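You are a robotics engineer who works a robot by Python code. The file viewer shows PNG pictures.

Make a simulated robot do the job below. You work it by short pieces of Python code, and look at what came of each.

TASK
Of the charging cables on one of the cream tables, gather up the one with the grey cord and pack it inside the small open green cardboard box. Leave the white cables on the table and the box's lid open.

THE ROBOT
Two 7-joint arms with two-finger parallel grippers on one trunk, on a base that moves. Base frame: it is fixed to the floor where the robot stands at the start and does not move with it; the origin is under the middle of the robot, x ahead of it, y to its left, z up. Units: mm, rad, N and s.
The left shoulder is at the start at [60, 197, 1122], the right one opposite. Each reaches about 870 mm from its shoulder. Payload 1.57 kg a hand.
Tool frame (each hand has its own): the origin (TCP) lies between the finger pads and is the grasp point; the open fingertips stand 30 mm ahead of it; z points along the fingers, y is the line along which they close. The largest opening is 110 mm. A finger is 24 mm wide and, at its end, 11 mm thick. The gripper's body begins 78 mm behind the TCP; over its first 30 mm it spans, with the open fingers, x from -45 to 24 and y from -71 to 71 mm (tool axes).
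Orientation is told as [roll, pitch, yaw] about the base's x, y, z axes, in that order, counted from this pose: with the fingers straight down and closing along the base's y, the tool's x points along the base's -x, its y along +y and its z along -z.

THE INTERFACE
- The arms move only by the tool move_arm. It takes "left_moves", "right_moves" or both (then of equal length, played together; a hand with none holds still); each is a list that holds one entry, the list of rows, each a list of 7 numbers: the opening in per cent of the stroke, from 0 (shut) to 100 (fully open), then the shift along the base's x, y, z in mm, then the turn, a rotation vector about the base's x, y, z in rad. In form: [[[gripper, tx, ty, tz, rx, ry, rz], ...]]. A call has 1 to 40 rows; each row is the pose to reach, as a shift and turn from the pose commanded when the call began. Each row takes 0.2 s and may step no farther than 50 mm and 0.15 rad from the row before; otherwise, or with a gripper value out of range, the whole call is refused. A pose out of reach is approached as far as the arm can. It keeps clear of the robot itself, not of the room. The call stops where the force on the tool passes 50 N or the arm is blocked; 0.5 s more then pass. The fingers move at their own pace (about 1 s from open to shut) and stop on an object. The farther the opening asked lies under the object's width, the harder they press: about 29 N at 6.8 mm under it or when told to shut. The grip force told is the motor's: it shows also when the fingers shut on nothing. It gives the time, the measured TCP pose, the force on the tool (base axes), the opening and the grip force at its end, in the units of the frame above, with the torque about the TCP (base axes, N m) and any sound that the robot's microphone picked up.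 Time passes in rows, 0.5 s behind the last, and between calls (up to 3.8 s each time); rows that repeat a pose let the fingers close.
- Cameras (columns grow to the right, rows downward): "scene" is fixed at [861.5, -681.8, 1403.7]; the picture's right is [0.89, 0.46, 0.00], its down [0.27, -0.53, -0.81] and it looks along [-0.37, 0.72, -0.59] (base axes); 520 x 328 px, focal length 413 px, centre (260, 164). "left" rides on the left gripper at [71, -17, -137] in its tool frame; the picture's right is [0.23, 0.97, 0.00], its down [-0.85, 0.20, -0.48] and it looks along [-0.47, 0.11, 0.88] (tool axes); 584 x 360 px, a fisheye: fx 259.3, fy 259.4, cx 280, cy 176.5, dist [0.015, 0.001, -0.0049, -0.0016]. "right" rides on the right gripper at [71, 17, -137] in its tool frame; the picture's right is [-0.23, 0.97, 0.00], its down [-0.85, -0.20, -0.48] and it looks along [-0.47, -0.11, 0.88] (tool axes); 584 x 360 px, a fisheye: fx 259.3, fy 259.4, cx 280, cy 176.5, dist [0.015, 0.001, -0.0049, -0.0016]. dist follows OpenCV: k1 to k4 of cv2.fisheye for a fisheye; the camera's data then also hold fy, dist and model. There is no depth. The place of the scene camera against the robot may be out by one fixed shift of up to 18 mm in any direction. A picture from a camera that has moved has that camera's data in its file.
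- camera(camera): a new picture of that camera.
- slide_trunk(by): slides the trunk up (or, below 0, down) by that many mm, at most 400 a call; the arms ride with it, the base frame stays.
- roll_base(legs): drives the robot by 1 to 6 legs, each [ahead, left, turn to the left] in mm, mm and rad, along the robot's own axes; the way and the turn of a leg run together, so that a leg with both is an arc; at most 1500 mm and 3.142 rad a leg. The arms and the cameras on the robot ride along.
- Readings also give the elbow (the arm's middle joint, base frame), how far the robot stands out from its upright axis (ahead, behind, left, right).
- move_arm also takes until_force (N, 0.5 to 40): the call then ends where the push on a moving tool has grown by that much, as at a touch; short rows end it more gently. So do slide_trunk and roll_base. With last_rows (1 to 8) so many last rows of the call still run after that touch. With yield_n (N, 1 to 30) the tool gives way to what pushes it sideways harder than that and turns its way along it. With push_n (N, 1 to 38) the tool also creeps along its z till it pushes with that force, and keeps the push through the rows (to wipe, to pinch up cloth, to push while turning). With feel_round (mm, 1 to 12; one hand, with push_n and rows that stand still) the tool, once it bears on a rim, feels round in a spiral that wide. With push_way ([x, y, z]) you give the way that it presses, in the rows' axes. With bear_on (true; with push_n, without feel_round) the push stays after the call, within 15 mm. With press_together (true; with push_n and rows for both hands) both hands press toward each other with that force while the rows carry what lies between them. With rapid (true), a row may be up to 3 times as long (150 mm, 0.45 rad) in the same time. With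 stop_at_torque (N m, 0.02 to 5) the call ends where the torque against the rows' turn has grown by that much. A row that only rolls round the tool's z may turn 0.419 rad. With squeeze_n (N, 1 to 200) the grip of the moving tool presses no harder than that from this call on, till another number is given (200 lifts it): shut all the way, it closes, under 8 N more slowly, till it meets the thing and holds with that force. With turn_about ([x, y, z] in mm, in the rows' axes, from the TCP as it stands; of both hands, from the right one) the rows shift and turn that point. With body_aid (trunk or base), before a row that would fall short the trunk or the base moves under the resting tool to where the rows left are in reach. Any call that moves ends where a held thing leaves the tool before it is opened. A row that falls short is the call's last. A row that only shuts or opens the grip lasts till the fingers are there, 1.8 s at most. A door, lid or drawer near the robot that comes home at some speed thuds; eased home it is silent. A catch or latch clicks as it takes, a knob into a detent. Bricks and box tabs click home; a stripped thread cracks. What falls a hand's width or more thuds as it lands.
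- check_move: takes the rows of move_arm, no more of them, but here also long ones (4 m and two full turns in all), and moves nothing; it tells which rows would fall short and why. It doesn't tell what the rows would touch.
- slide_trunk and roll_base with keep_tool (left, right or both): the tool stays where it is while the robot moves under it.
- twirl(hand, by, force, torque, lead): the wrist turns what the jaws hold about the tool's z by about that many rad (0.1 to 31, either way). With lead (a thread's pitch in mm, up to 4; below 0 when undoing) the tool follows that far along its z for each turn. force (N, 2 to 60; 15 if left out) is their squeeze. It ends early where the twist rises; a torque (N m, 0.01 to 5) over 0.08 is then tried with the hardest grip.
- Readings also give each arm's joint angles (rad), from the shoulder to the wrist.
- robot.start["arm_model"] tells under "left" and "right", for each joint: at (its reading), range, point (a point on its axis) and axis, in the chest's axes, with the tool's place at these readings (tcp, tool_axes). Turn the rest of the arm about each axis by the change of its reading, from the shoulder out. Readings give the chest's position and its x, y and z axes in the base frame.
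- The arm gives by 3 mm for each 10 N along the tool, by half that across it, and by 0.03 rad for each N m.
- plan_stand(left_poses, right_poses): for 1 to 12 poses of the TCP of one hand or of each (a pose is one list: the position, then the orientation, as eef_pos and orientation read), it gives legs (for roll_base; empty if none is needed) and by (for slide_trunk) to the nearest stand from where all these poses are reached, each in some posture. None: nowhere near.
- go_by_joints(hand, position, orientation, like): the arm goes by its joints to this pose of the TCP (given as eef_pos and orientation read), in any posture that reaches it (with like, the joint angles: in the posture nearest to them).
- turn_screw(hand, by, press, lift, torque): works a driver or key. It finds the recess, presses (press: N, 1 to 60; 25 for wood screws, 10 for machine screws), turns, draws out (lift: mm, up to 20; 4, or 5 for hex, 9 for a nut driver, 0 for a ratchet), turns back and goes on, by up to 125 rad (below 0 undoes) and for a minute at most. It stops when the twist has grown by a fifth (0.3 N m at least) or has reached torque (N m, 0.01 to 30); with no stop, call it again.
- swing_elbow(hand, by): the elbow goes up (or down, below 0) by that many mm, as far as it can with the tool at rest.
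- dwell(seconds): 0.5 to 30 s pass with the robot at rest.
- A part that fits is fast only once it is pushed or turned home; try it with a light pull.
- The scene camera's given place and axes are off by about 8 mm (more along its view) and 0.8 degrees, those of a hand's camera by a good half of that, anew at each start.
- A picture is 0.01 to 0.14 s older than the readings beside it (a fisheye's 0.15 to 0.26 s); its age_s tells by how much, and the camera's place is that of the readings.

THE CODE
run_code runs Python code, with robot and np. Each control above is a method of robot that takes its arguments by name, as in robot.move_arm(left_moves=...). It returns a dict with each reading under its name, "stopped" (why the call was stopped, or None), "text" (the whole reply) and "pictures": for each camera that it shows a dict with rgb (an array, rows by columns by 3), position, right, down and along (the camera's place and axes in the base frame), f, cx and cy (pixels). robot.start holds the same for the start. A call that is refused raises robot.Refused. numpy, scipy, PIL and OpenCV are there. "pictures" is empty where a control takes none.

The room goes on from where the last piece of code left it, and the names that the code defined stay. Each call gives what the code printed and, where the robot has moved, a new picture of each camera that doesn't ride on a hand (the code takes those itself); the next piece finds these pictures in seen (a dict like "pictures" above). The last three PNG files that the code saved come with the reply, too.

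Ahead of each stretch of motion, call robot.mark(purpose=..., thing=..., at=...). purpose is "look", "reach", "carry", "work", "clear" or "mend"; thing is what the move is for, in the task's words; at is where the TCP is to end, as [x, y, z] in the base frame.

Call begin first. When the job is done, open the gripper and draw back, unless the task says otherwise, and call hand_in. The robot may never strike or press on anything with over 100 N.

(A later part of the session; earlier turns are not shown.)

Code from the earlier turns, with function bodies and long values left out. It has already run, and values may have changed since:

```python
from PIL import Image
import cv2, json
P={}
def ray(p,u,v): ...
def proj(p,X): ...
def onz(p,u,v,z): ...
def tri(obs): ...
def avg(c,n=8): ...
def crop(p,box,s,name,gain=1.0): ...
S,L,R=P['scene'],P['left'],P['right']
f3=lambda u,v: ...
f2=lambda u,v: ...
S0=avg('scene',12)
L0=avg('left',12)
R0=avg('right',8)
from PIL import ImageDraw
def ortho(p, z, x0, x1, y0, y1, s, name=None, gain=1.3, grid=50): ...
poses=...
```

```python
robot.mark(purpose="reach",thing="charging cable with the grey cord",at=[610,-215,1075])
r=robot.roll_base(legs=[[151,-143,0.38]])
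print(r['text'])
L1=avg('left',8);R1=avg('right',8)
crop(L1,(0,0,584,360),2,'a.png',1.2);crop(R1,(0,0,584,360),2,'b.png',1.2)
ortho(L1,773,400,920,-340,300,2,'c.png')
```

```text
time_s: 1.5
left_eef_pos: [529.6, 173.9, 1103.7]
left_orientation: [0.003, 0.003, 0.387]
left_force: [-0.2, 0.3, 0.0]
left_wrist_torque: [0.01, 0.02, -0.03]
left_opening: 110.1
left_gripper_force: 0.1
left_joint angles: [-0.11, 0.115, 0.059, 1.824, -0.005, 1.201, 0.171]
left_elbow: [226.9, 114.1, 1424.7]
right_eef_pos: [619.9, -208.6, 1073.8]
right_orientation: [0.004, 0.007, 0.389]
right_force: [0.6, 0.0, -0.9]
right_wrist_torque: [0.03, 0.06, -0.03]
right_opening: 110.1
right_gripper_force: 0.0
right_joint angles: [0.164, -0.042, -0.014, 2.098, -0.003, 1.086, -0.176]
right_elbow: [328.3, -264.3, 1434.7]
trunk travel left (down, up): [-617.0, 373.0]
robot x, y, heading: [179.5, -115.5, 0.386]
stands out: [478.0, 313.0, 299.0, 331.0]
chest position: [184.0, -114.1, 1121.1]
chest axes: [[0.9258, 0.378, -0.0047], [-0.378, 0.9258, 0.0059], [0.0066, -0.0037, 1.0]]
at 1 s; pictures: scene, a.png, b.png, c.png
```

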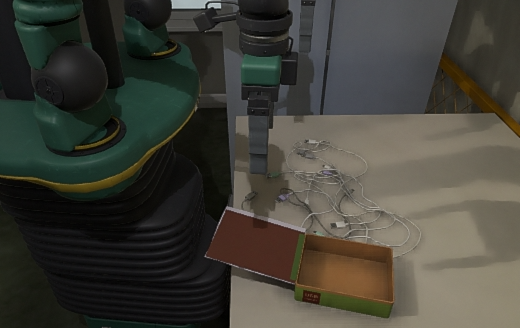

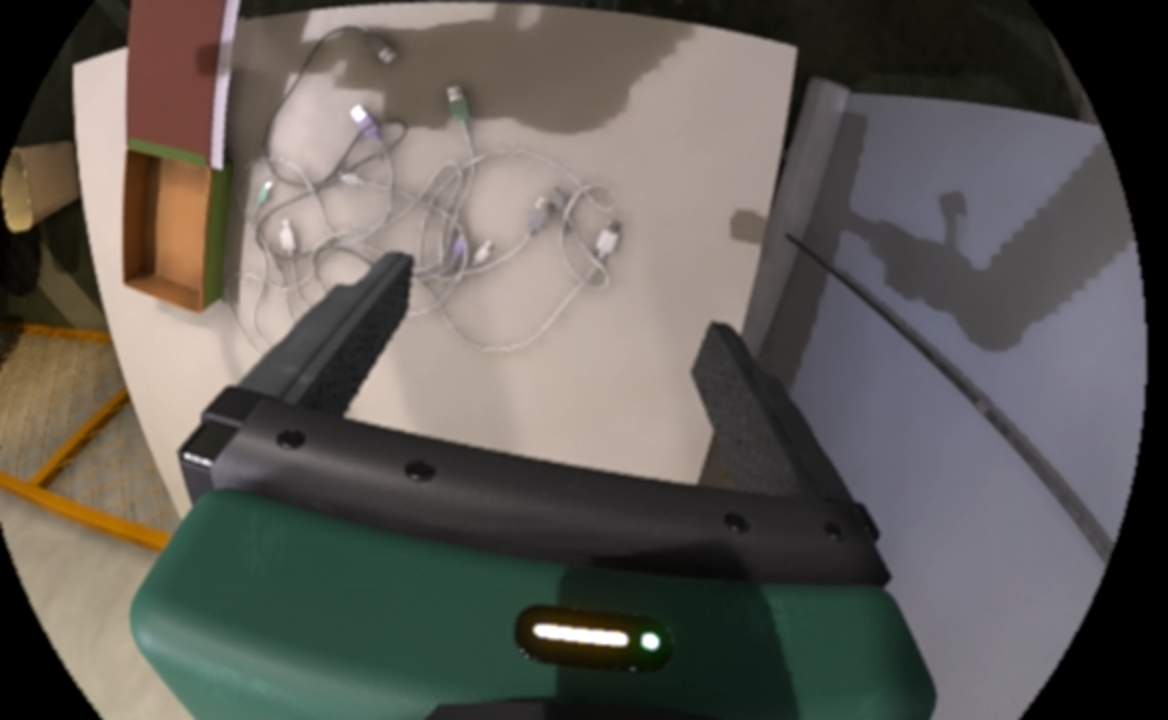

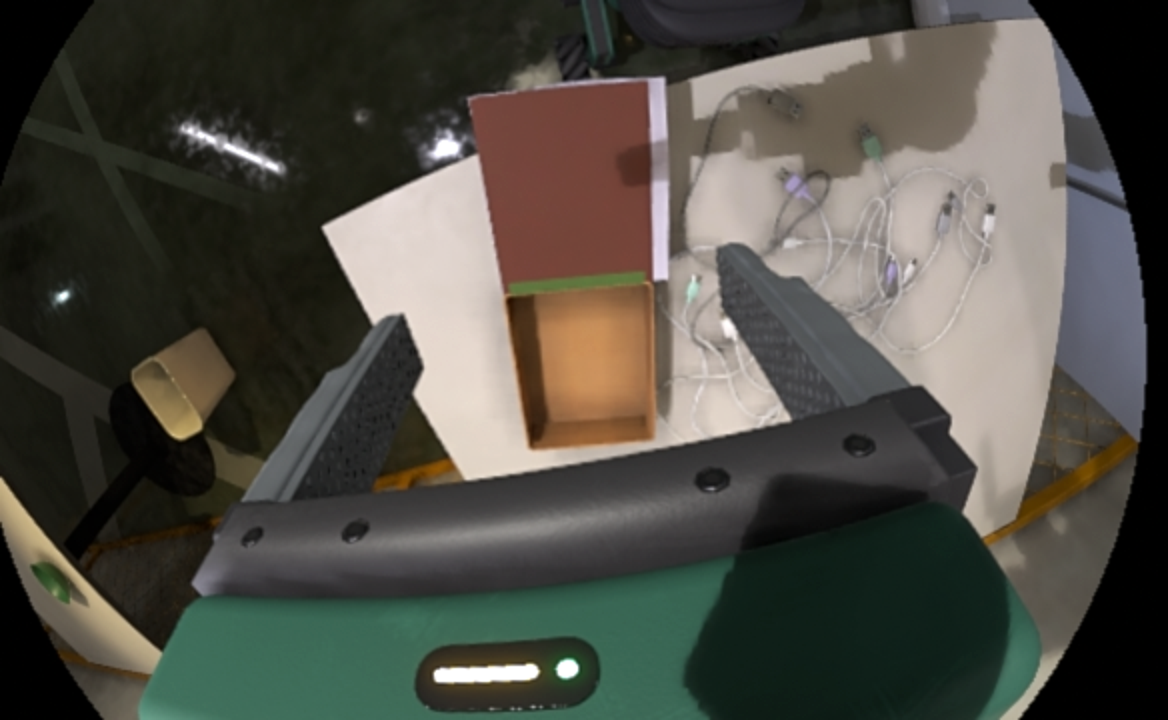

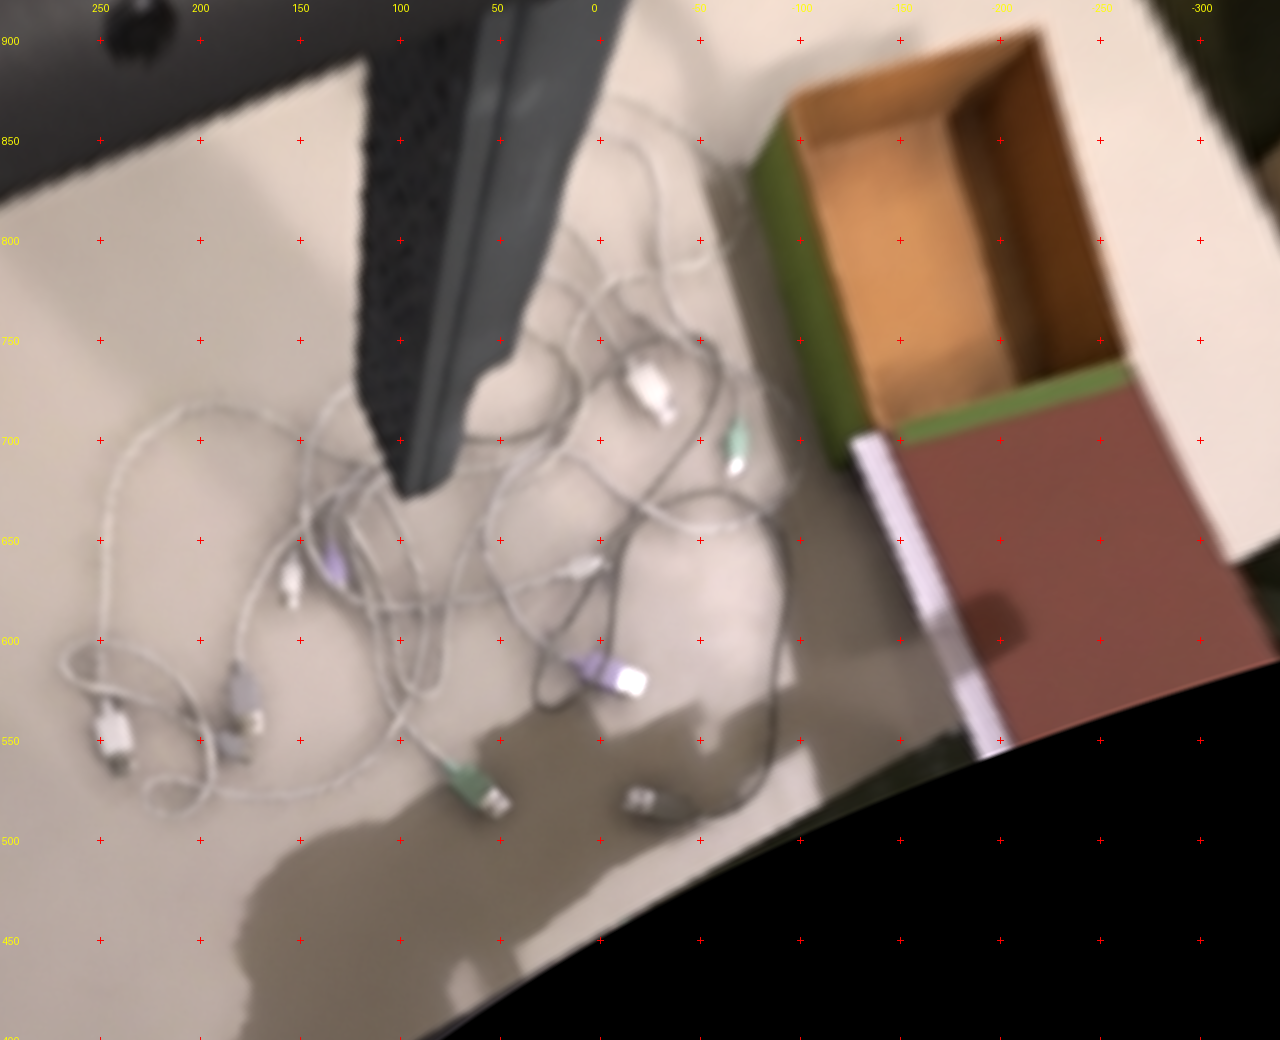

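```python
ortho(R1,773,460,900,-270,200,3,'a.png',gain=1.15)
crop(R1,(325,30,465,220),7,'b.png',1.2)
for n,s,l,r_ in [('hingeL',(918,701),(212,166),(652,283)),('farL',(1177,744),(200,311),(655,439)),('farR',(1181,906),(123,283),(529,448)),('hingeR',(890,850),(126,150),(505,296))]:
    print(n,tri([(S,*f3(*s)),(L1,*f2(*l)),(R1,*f2(*r_))]),tri([(S,*f3(*s)),(R1,*f2(*r_))]))
print('green',tri([(S,*f3(822,524)),(L,*f2(466,254)),(R,*f2(896,277)),(L1,*f2(459,108)),(R1,*f2(871,147))]),tri([(L1,*f2(459,108)),(R1,*f2(871,147))]),tri([(R,*f2(896,277)),(R1,*f2(871,147))]))
print('grey plug',tri([(S,*f3(752,588)),(L,*f2(372,221)),(L1,*f2(379,47)),(R1,*f2(783,101))]))
print('lid corner',tri([(S,*f3(682,622)),(L,*f2(233,231)),(R,*f2(716,344)),(R1,*f2(665,78))]))
```

```text
hingeL (array([ 682.3, -120.6,  808.4]), [5.3, 3.9, 2.1]) (array([ 680.6, -124.2,  812.7]), [3.0, 3.0])
farL (array([840.3, -79.6, 807.4]), [2.6, 0.6, 2.4]) (array([839.8, -80.7, 808.8]), [2.4, 2.4])
farR (array([ 871.9, -198.4,  805.4]), [4.5, 4.1, 2.4]) (array([ 869. , -201.5,  809.1]), [2.2, 2.2])
hingeR (array([ 715.4, -238.7,  808.3]), [8.1, 8.8, 1.7]) (array([ 711.2, -242.2,  812. ]), [3.3, 3.3])
green (array([523.1,  63. , 774.9]), [3.9, 0.9, 0.6, 4.2, 1.5]) (array([525.4,  63.8, 776.7]), [1.6, 1.6]) (array([523.7,  65. , 772.9]), [0.8, 0.8])
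grey plug (array([510.3, -33.1, 772. ]), [5.3, 2.1, 7.9, 0.6])
lid corner (array([ 519. , -153.2,  835.8]), [3.1, 1.8, 3.5, 3.7])
at 1 s; pictures: a.png, b.png
```

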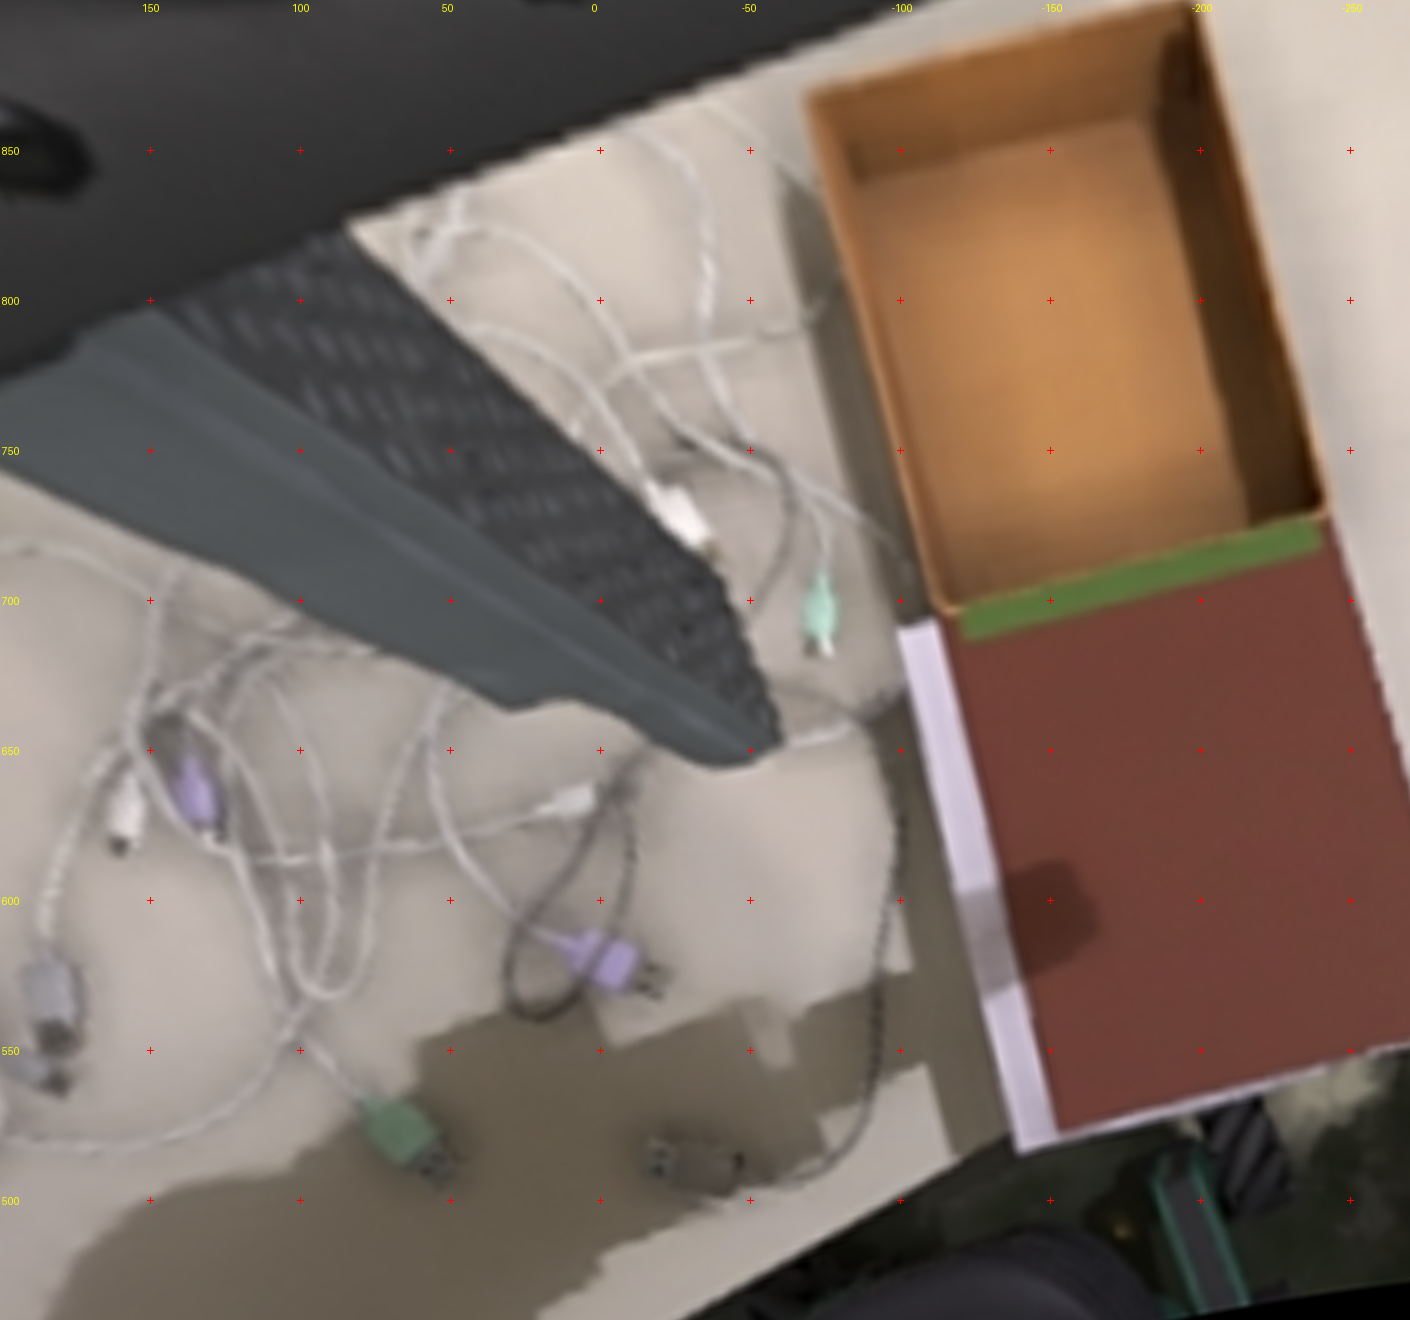

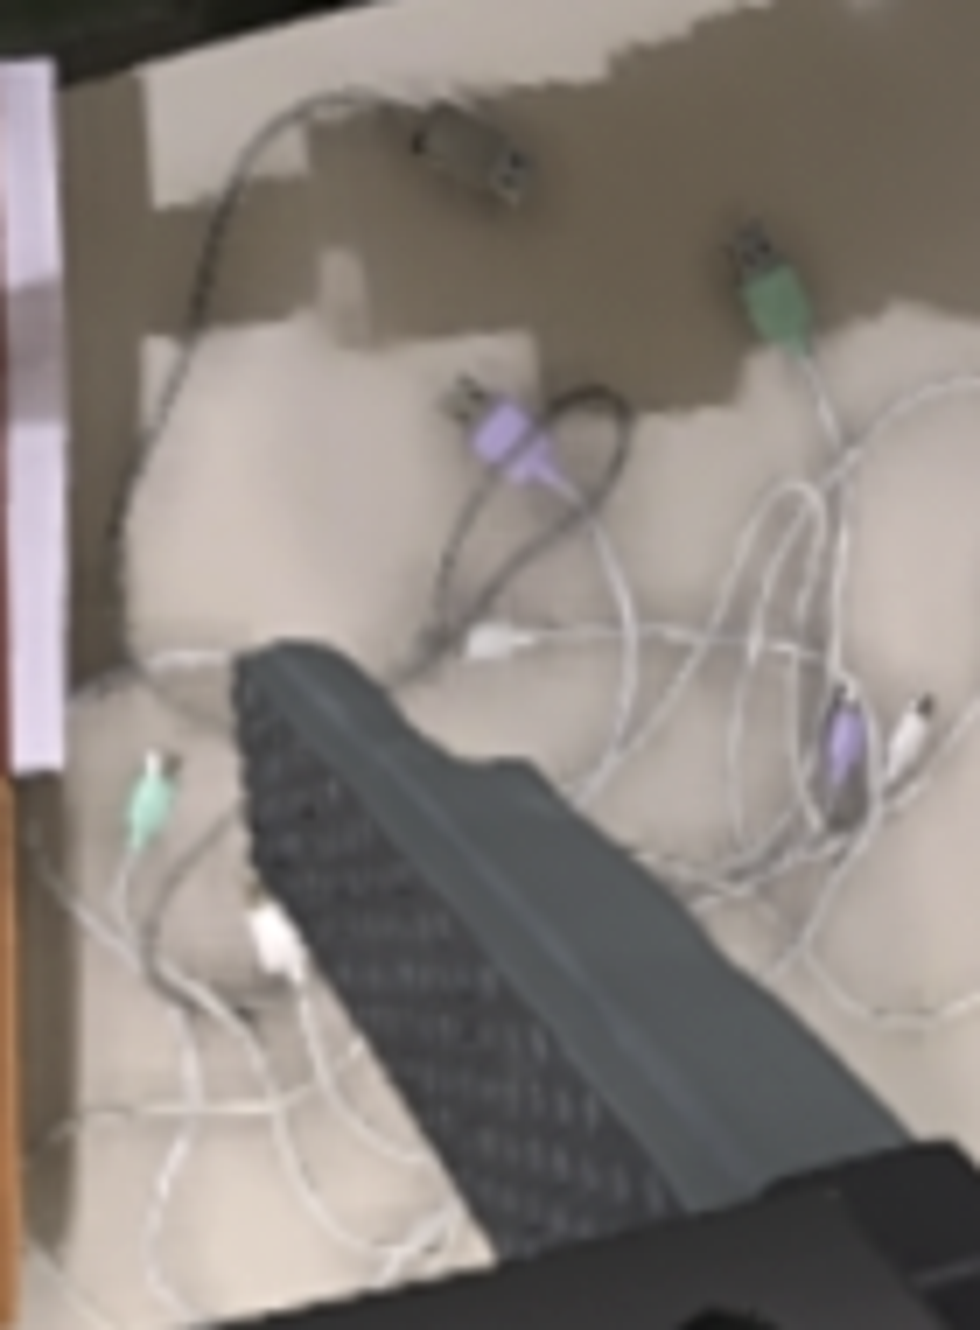

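```python
from scipy.spatial.transform import Rotation as Rot, Slerp
from scipy.interpolate import CubicSpline, PchipInterpolator
st=r
def E(o): return Rot.from_euler('xyz',o)
def rows(hand,wps,n,g0,ease=True):
    """wps: list of (pos, rpy, grip%); smooth path through them in n rows"""
    p0=np.array(st[hand+'_eef_pos']);R0_=E(st[hand+'_orientation'])
    Ps=np.array([p0]+[w[0] for w in wps],float)
    Rs=Rot.concatenate([R0_]+[w[1] if isinstance(w[1],Rot) else E(w[1]) for w in wps])
    G=[g0]+[w[2] for w in wps]
    d=np.linalg.norm(np.diff(Ps,axis=0),axis=1); a=np.array([(Rs[i+1]*Rs[i].inv()).magnitude() for i in range(len(wps))])
    s=np.r_[0,np.cumsum(np.maximum(np.hypot(d,200*a),1e-3))]; s/=s[-1]
    t=np.arange(1,n+1)/n
    if ease:
        tt=np.linspace(0,1,401); v=np.minimum(1,np.minimum(tt,1-tt)/0.25+0.08); c=np.r_[0,np.cumsum(v[1:]+v[:-1])]; t=np.interp(t,tt,c/c[-1])
    cs=CubicSpline(s,Ps,bc_type='natural'); sl=Slerp(s,Rs)
    out=[[float(np.interp(u,s,G)),*map(float,cs(u)-p0),*map(float,(sl(min(u,1))*R0_.inv()).as_rotvec())] for u in t]
    return out
def stepinfo(rw):
    a=np.array([[0]*7]+rw); 
    return np.linalg.norm(np.diff(a[:,1:4],axis=0),axis=1).max().round(1), max((Rot.from_rotvec(a[i+1,4:])*Rot.from_rotvec(a[i,4:]).inv()).magnitude() for i in range(len(rw)))
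def brief(r,h='right'):
    print('stopped',r['stopped'],'t',r['time_s'],{k:r[k] for k in r if k.startswith(h+'_')}, r['chest position'])
    for l in r['text'].split('\n'):
        if not l.startswith(('left_','right_','time_s','trunk','robot x','stands','chest')): print(l)
rw=rows('right',[([535,-72,965],[0,0,1.1],55),([510,-37,850],[0,0,1.36],40)],11,100)
print(stepinfo(rw)); c=robot.check_move(right_moves=[rw]); print(c['text'])
```

```text
(np.float64(38.5), 0.12741335422988687)
every row is in reach
at 1 s; pictures: scene
```

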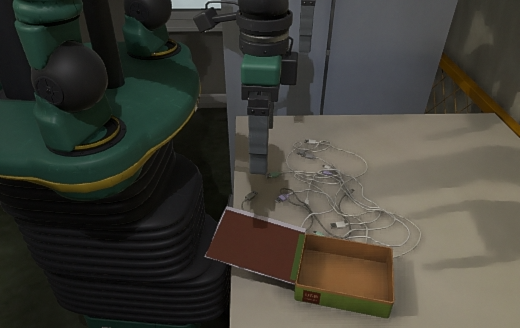

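```python
robot.mark(purpose="reach",thing="charging cable with the grey cord",at=[510,-37,800])
st=robot.move_arm(right_moves=[rw]); brief(st)
R2=avg('right',8)
crop(R2,(0,0,584,360),2,'a.png',1.3)
ortho(R2,775,450,800,-160,160,4,'b.png',gain=1.3)
```

```text
stopped None t 4.9 {'right_eef_pos': [505.8, -35.3, 854.7], 'right_orientation': [-0.004, 0.001, 1.359], 'right_force': [-1.5, -0.3, -0.5], 'right_wrist_torque': [0.02, 0.01, -0.02], 'right_opening': 42.6, 'right_gripper_force': 0.1, 'right_joint angles': [-0.304, 0.483, 0.197, 2.347, -0.291, 0.33, -0.218], 'right_elbow': [438.3, -150.7, 1379.9]} [179.1, -109.0, 1121.8]
right joints allow a turn about the tool's z of: [0.873, -3.665]
at 5 s; pictures: scene, a.png, b.png
```

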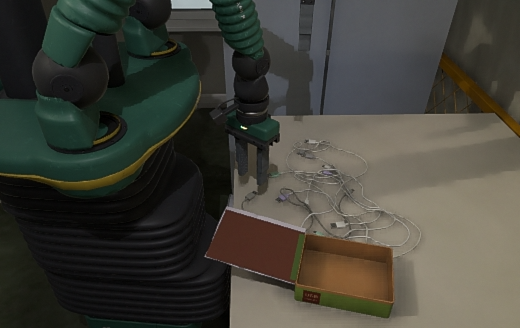

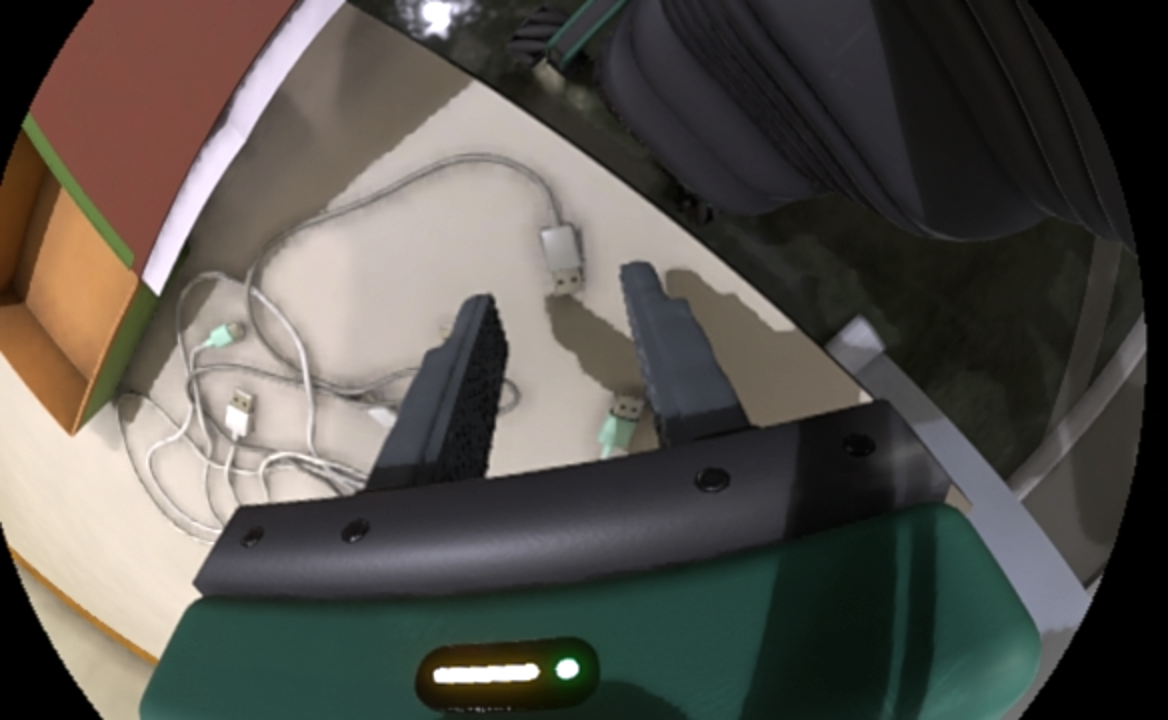

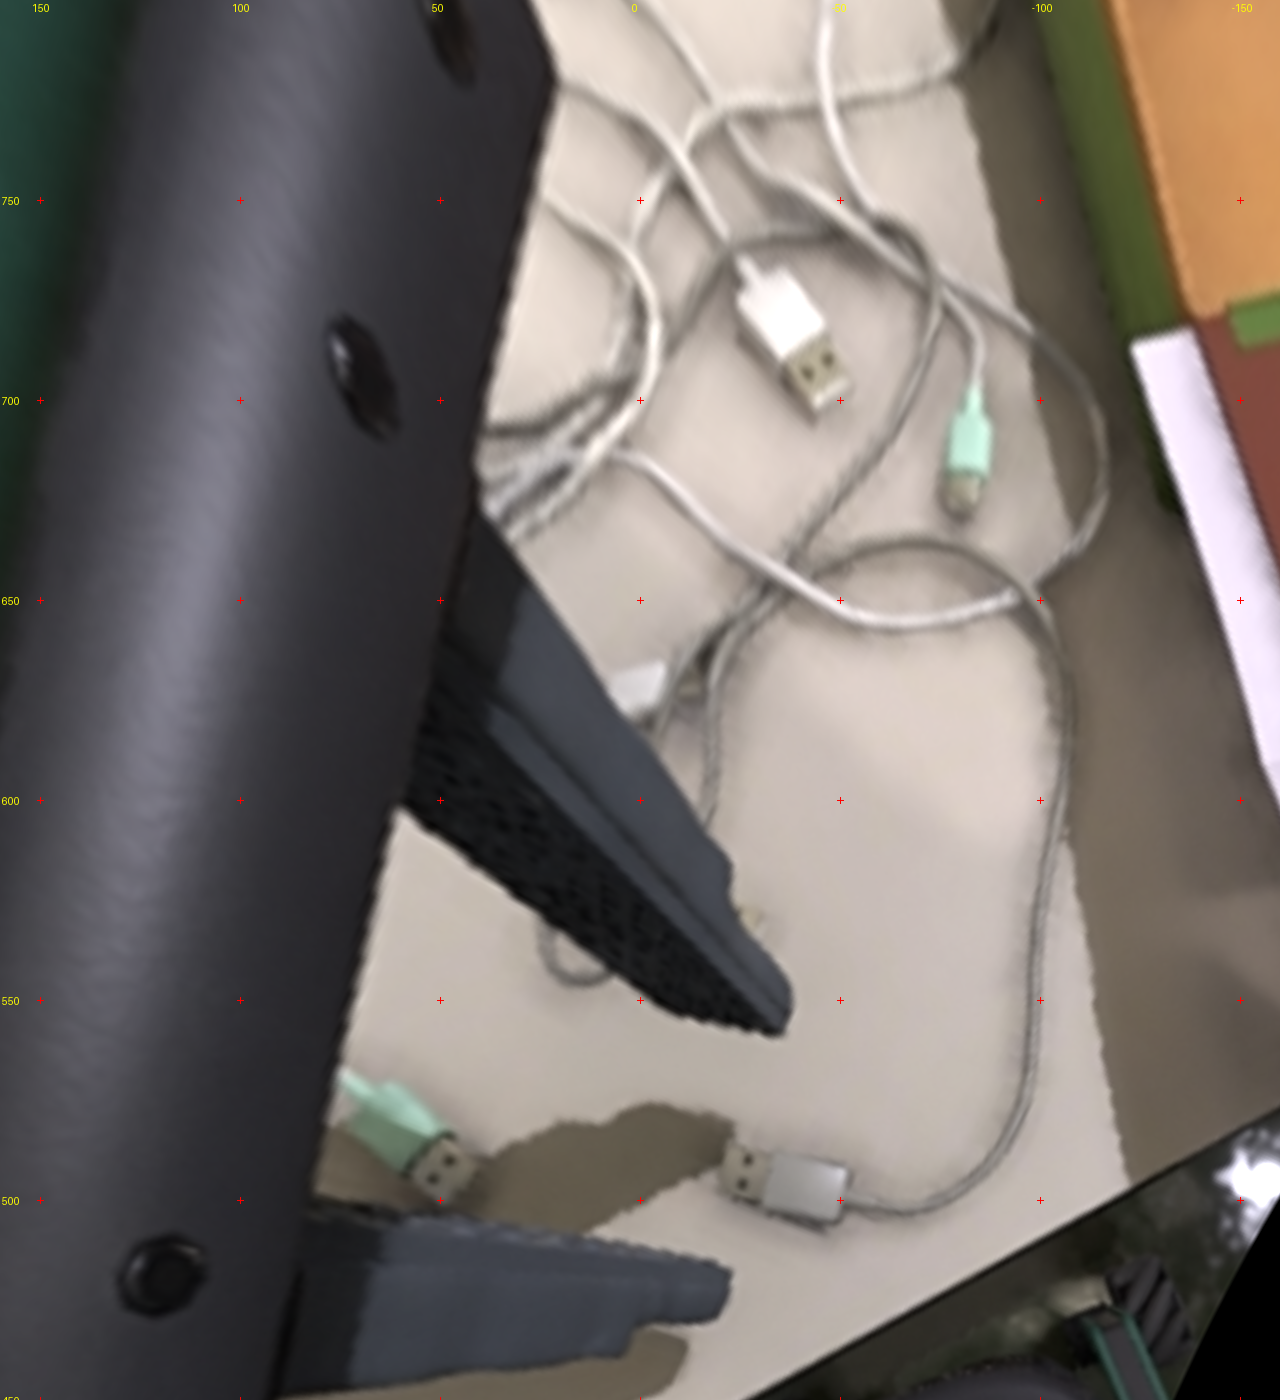

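```python
q=robot.camera(camera='right'); print(q['text'])
print(R2['position'],R1['position'],L1['position'])
Rt=E(st['right_orientation']);pt=np.array(st['right_eef_pos'])
print('cam from tcp',pt+Rt.apply([71,17,-137]))
im=Image.fromarray(np.clip(R2['rgbf']*1.4,0,255).astype(np.uint8)).crop((200,90,380,230)).resize((180*7,140*7),Image.BICUBIC);d=ImageDraw.Draw(im)
for y in(-21.3,21.3):
  for x in(-12,0,12):
    for z in (30,0):
      u,v=proj(R2,pt+Rt.apply([x,y,z]));u=(u-200+.5)*7;v=(v-90+.5)*7;d.ellipse([u-3,v-3,u+3,v+3],fill=(255,0,0) if z else (0,255,0))
im.save('a.png')
print('green usb',tri([(R,*f2(896,277)),(R1,*f2(871,147)),(R2,*f2(617,432))]))
print('white usb',tri([(R1,*f2(729,326)),(R2,*f2(237,421))]),tri([(S,*f3(1018,674)),(R2,*f2(237,421))]))
print('green small',tri([(R1,*f2(693,292)),(R2,*f2(220,336))]))
print('grey',tri([(R1,*f2(781,100)),(R2,*f2(561,246))]),tri([(S,*f3(749,590)),(R2,*f2(561,246))]))
print('box corner',tri([(R1,*f2(655,439)),(R2,*f2(73,434))]),tri([(R1,*f2(652,283)),(R2,*f2(139,276))]))
```

```text
taken
[ 474.5 -101.2  993. ] [ 548.9 -220.9 1211.1] [ 470.6  130.4 1239.9]
cam from tcp [504.61229858  37.43790966 717.56216473]
green usb (array([522.2,  64.8, 772.4]), [1.6, 1.9, 3.1])
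white usb (array([724. , -31.1, 774.8]), [3.3, 3.3]) (array([721.1, -34.7, 775.4]), [0.1, 0.1])
green small (array([695.6, -77.5, 773. ]), [5.6, 5.6])
grey (array([506.4, -35.4, 764.1]), [4.2, 4.2]) (array([503.9, -40.3, 773. ]), [1.4, 1.4])
box corner (array([833.5, -87.9, 815.6]), [6.6, 6.6]) (array([ 679. , -127.8,  815. ]), [5.8, 5.8])
at 5 s; pictures: a.png
```

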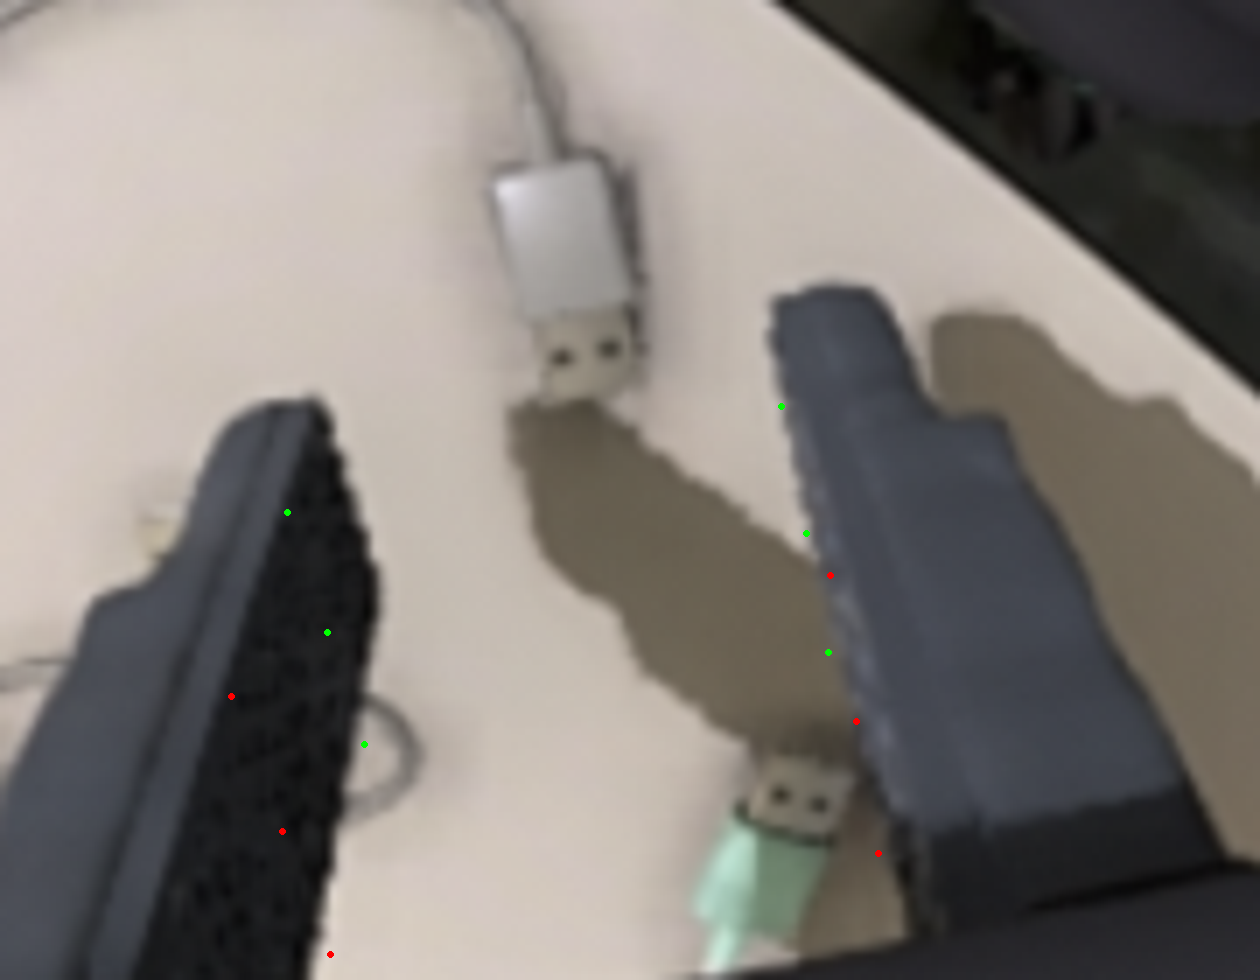

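```python
rw=rows('right',[([504,-41,806],[0,0,1.40],32)],4,40)
st=robot.move_arm(right_moves=[rw]); brief(st)
if st['stopped'] is None and abs(st['right_force'][2])<3:
    st=robot.move_arm(right_moves=[[[32,0,0,-2.0*i,0,0,0] for i in range(1,9)]],until_force=2.5); brief(st)
R3=avg('right',4)
crop(R3,(200,90,380,230),6,'a.png',1.4)
```

```text
stopped None t 6.2 {'right_eef_pos': [504.0, -41.1, 805.4], 'right_orientation': [0.006, -0.007, 1.395], 'right_force': [-0.2, -0.5, 0.0], 'right_wrist_torque': [-0.02, 0.01, -0.03], 'right_opening': 36.9, 'right_gripper_force': 0.1, 'right_joint angles': [-0.368, 0.648, 0.105, 2.34, -0.36, 0.161, -0.201], 'right_elbow': [464.4, -119.3, 1348.4]} [178.9, -108.8, 1121.8]
right joints allow a turn about the tool's z of: [1.047, -3.665]
stopped stopped in row 4 (right hand): the force on the tool changed by as much as was asked; the commanded pose now lies on the row's line, as far along as the tool got t 7.6 {'right_eef_pos': [503.6, -41.0, 800.9], 'right_orientation': [0.002, -0.004, 1.396], 'right_force': [0.6, -0.6, 0.3], 'right_wrist_torque': [-0.03, -0.04, -0.01], 'right_opening': 34.2, 'right_gripper_force': 0.9, 'right_joint angles': [-0.386, 0.663, 0.093, 2.334, -0.36, 0.15, -0.194], 'right_elbow': [463.7, -115.9, 1345.9]} [179.0, -109.0, 1121.8]
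right joints allow a turn about the tool's z of: [1.047, -3.665]
stopped in row 4 (right hand): the force on the tool changed by as much as was asked; the commanded pose now lies on the row's line, as far along as the tool got
at 8 s; pictures: scene, a.png
```

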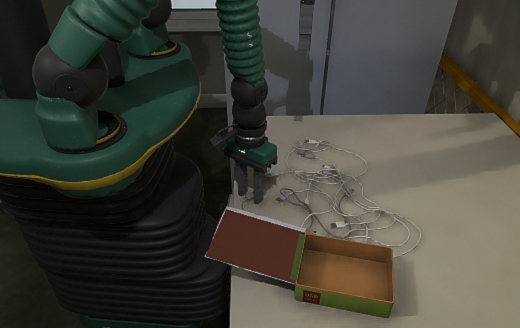

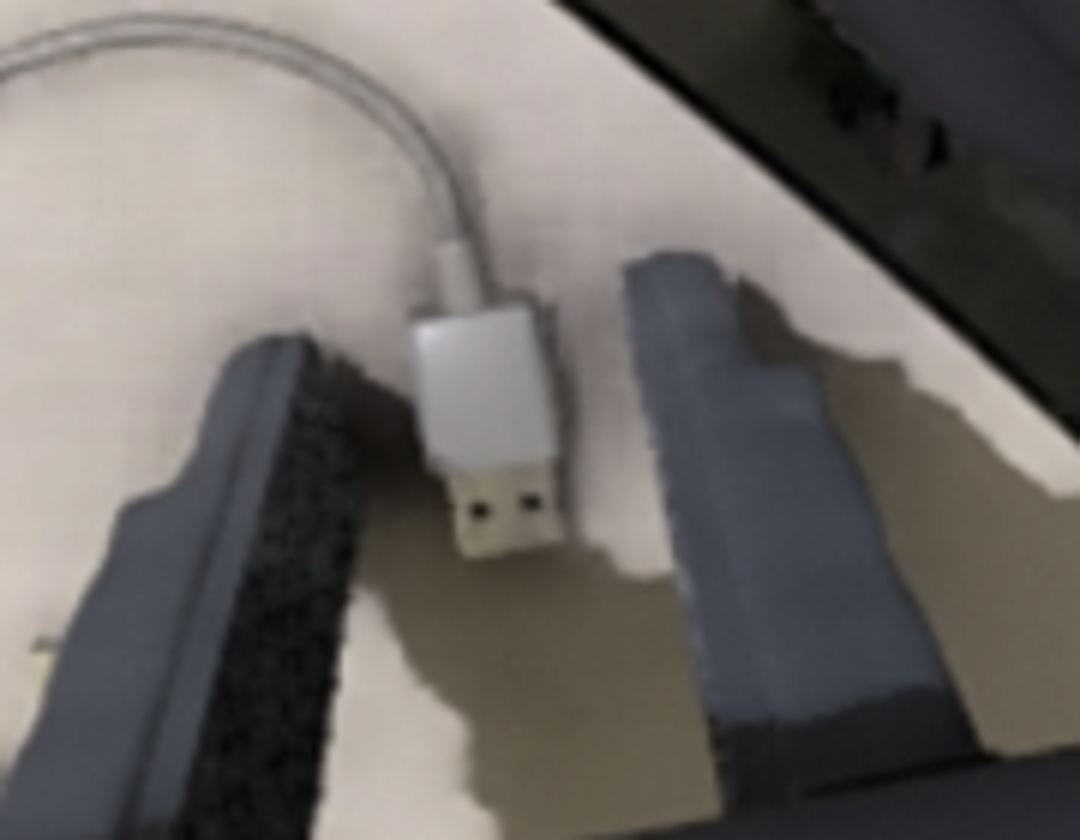

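```python
st=robot.move_arm(right_moves=[[[0,0,0,0,0,0,0]]],squeeze_n=20); brief(st)
R4=avg('right',4)
crop(R4,(200,90,380,230),6,'a.png',1.4)
```

```text
stopped None t 8.6 {'right_eef_pos': [503.8, -41.3, 800.8], 'right_orientation': [0.002, -0.002, 1.395], 'right_force': [0.3, -0.5, 1.0], 'right_mean force': [0.34, 0.22, 0.83], 'right_wrist_torque': [-0.02, -0.05, 0.05], 'right_opening': 14.6, 'right_gripper_force': 17.7, 'right_joint angles': [-0.387, 0.665, 0.091, 2.334, -0.36, 0.154, -0.192], 'right_elbow': [463.7, -115.9, 1345.9]} [179.2, -109.0, 1121.8]
right joints allow a turn about the tool's z of: [1.047, -3.665]
at 9 s; pictures: scene, a.png
```

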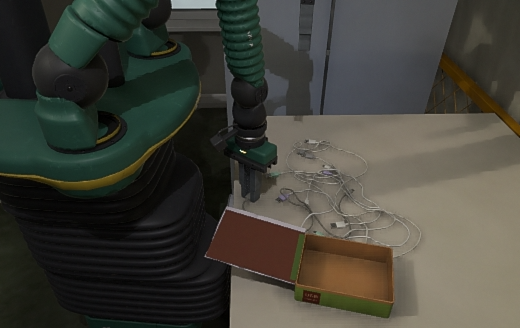

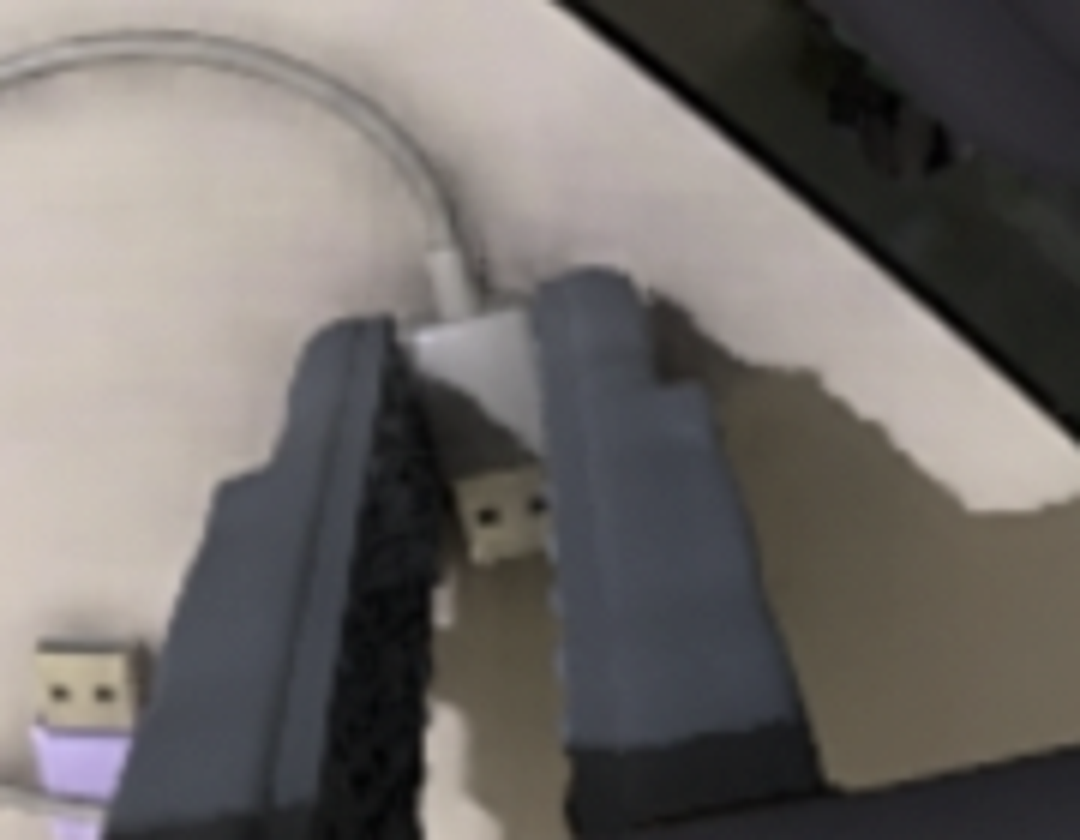

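```python
full=rows('right',[([520,-48,900],[0,0,1.35],0),([620,-85,1040],[0,-0.2,1.1],0),([740,-140,1190],[0,-0.55,0.8],0),([770,-220,1450],[0,-1.1,0.5],0),([750,-165,1650],[0,-1.45,0.4],0)],30,0)
print(robot.check_move(right_moves=[full])['text'])
rw=rows('right',[([520,-48,900],[0,0,1.35],0),([620,-85,1040],[0,-0.2,1.1],0),([740,-140,1190],[0,-0.55,0.8],0)],20,0)
print(stepinfo(rw))
c=robot.check_move(right_moves=[rw])['text'];print(c)
def look(box=(200,0,460,328),s=4):
    global Sx,Lx,Rx
    Sx=avg('scene',3);Lx=avg('left',3);Rx=avg('right',3)
    crop(Sx,box,s,'a.png',1.3);crop(Lx,(20,0,360,220),4,'b.png',1.25);crop(Rx,(0,0,584,360),2,'c.png',1.2)
if 'every row' in c:
    robot.mark(purpose="carry",thing="charging cable with the grey cord",at=[750,-165,1640])
    st=robot.move_arm(right_moves=[rw]); brief(st)
    look()
```

```text
every row is in reach
(np.float64(30.8), 0.06741535549291681)
every row is in reach
stopped None t 13.5 {'right_eef_pos': [740.1, -141.4, 1190.1], 'right_orientation': [-0.001, -0.558, 0.804], 'right_force': [0.1, 0.3, 0.2], 'right_wrist_torque': [0.03, -0.01, 0.01], 'right_opening': 14.8, 'right_gripper_force': 17.7, 'right_joint angles': [0.372, -0.005, 0.091, 1.803, 0.435, 0.942, -0.887], 'right_elbow': [342.4, -264.4, 1435.1]} [178.7, -109.9, 1121.9]
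right joints allow a turn about the tool's z of: [3.84, -2.094]
at 14 s; pictures: scene, a.png, b.png, c.png
```

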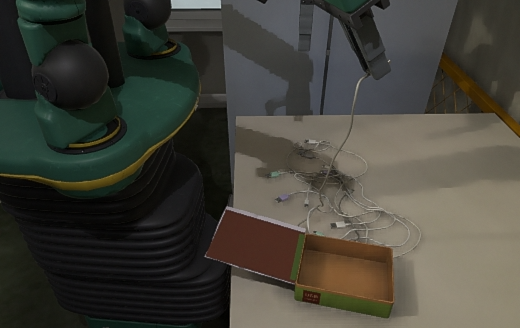

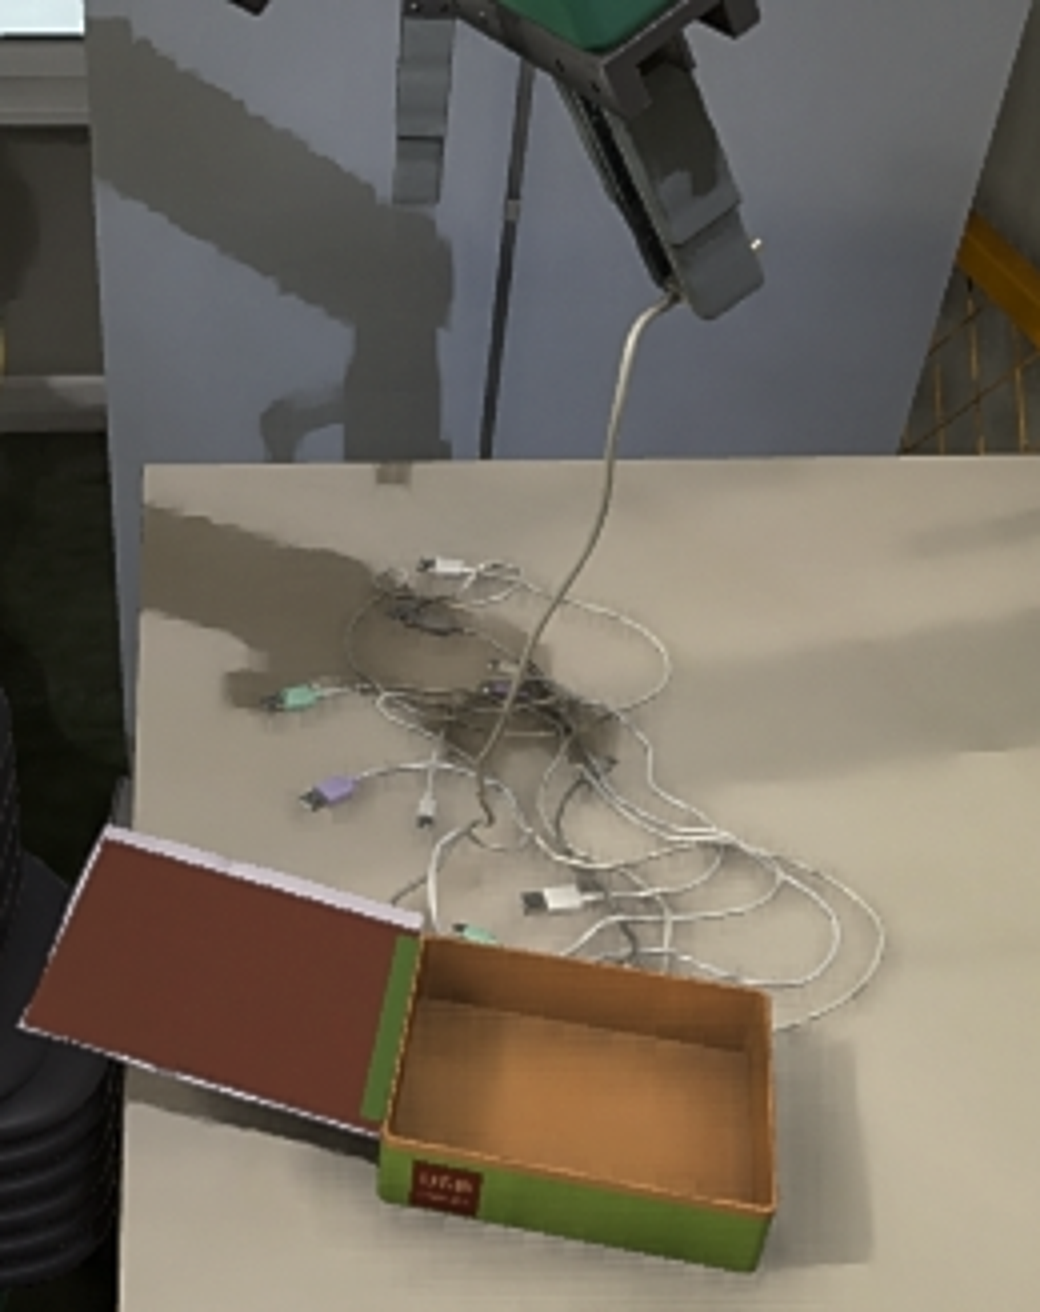

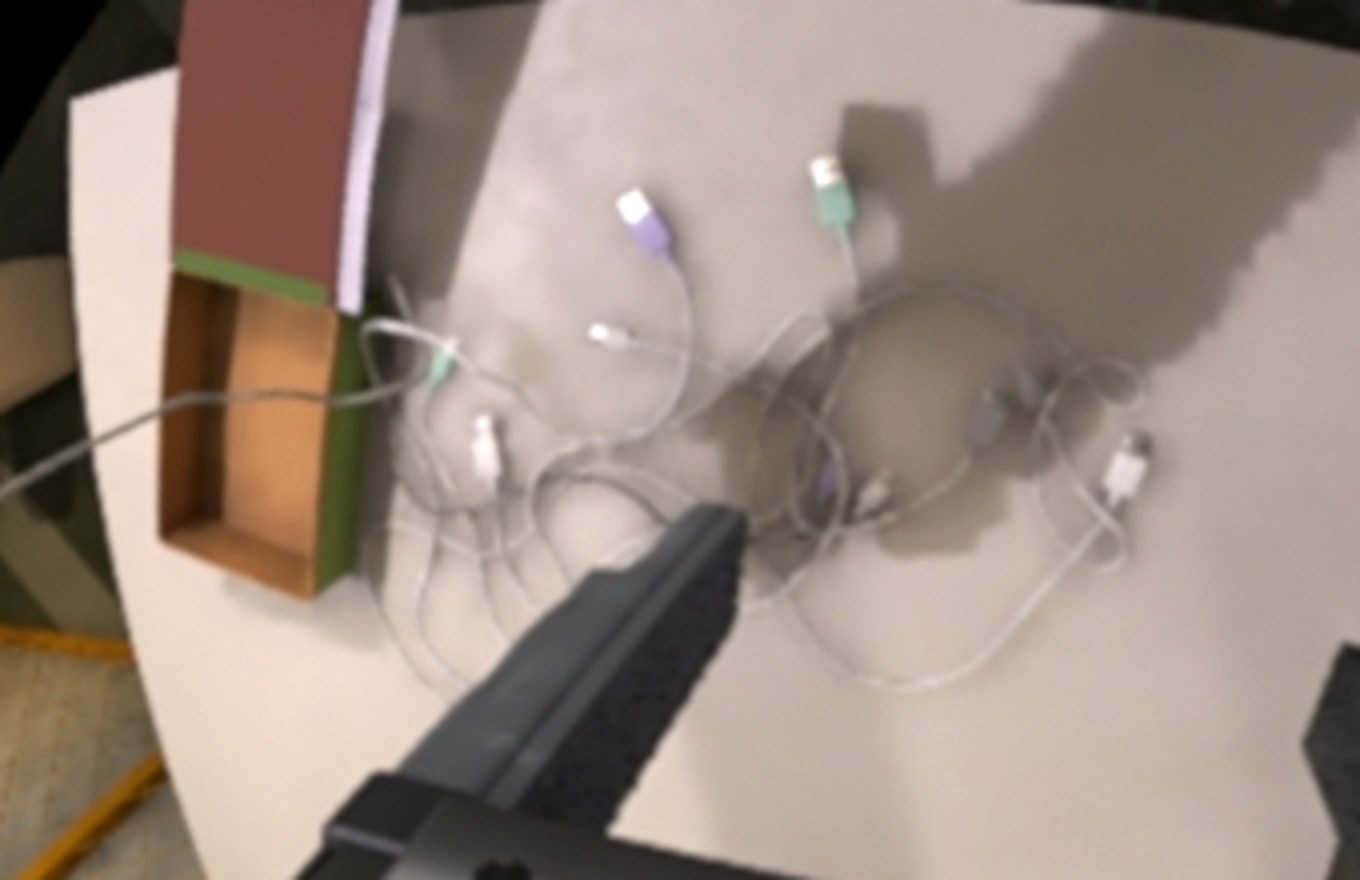

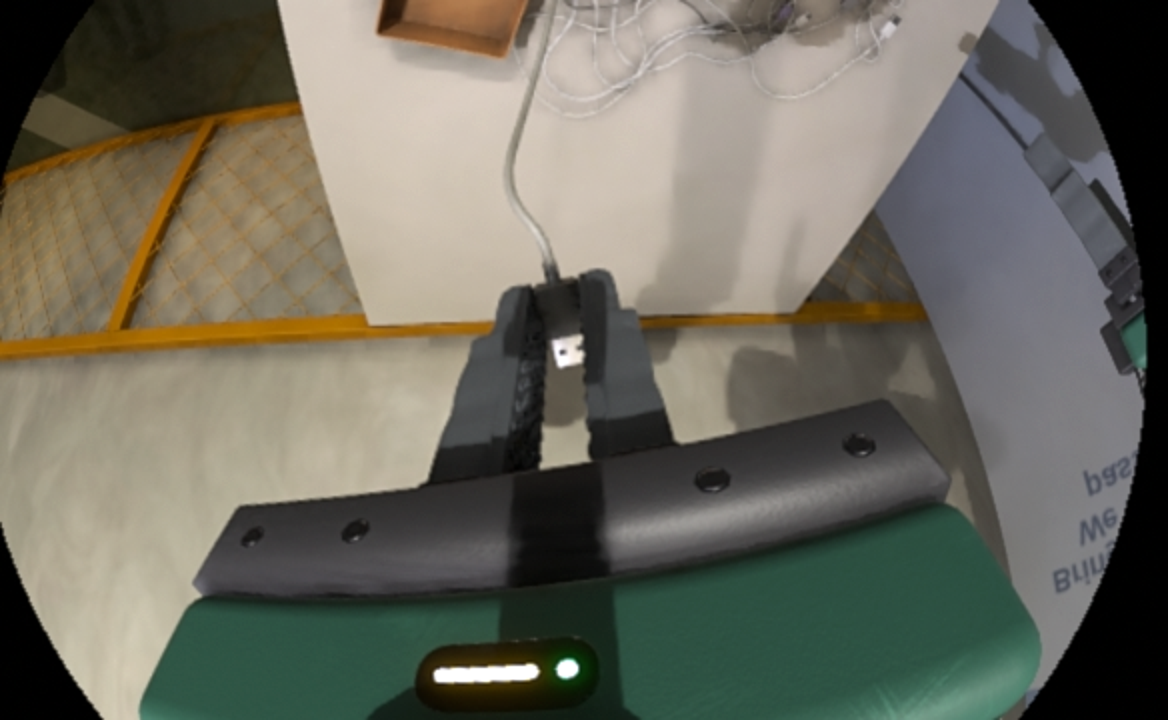

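```python
Sx=avg('scene',10);Lx=avg('left',10)
crop(Sx,(285,170,385,250),12,'a.png',1.3);crop(Lx,(95,55,185,145),12,'b.png',1.25)
fs=lambda u,v,b=(200,0),s=4:((u+.5)/s-.5+b[0],(v+.5)/s-.5+b[1])
fl=lambda u,v:fs(u,v,(20,0),4)
print(tri([(Sx,*fs(482,822)),(Lx,*fl(452,348))]))
```

```text
(array([667.1, -47.9, 816.6]), [11.5, 11.5])
at 14 s; pictures: a.png, b.png
```

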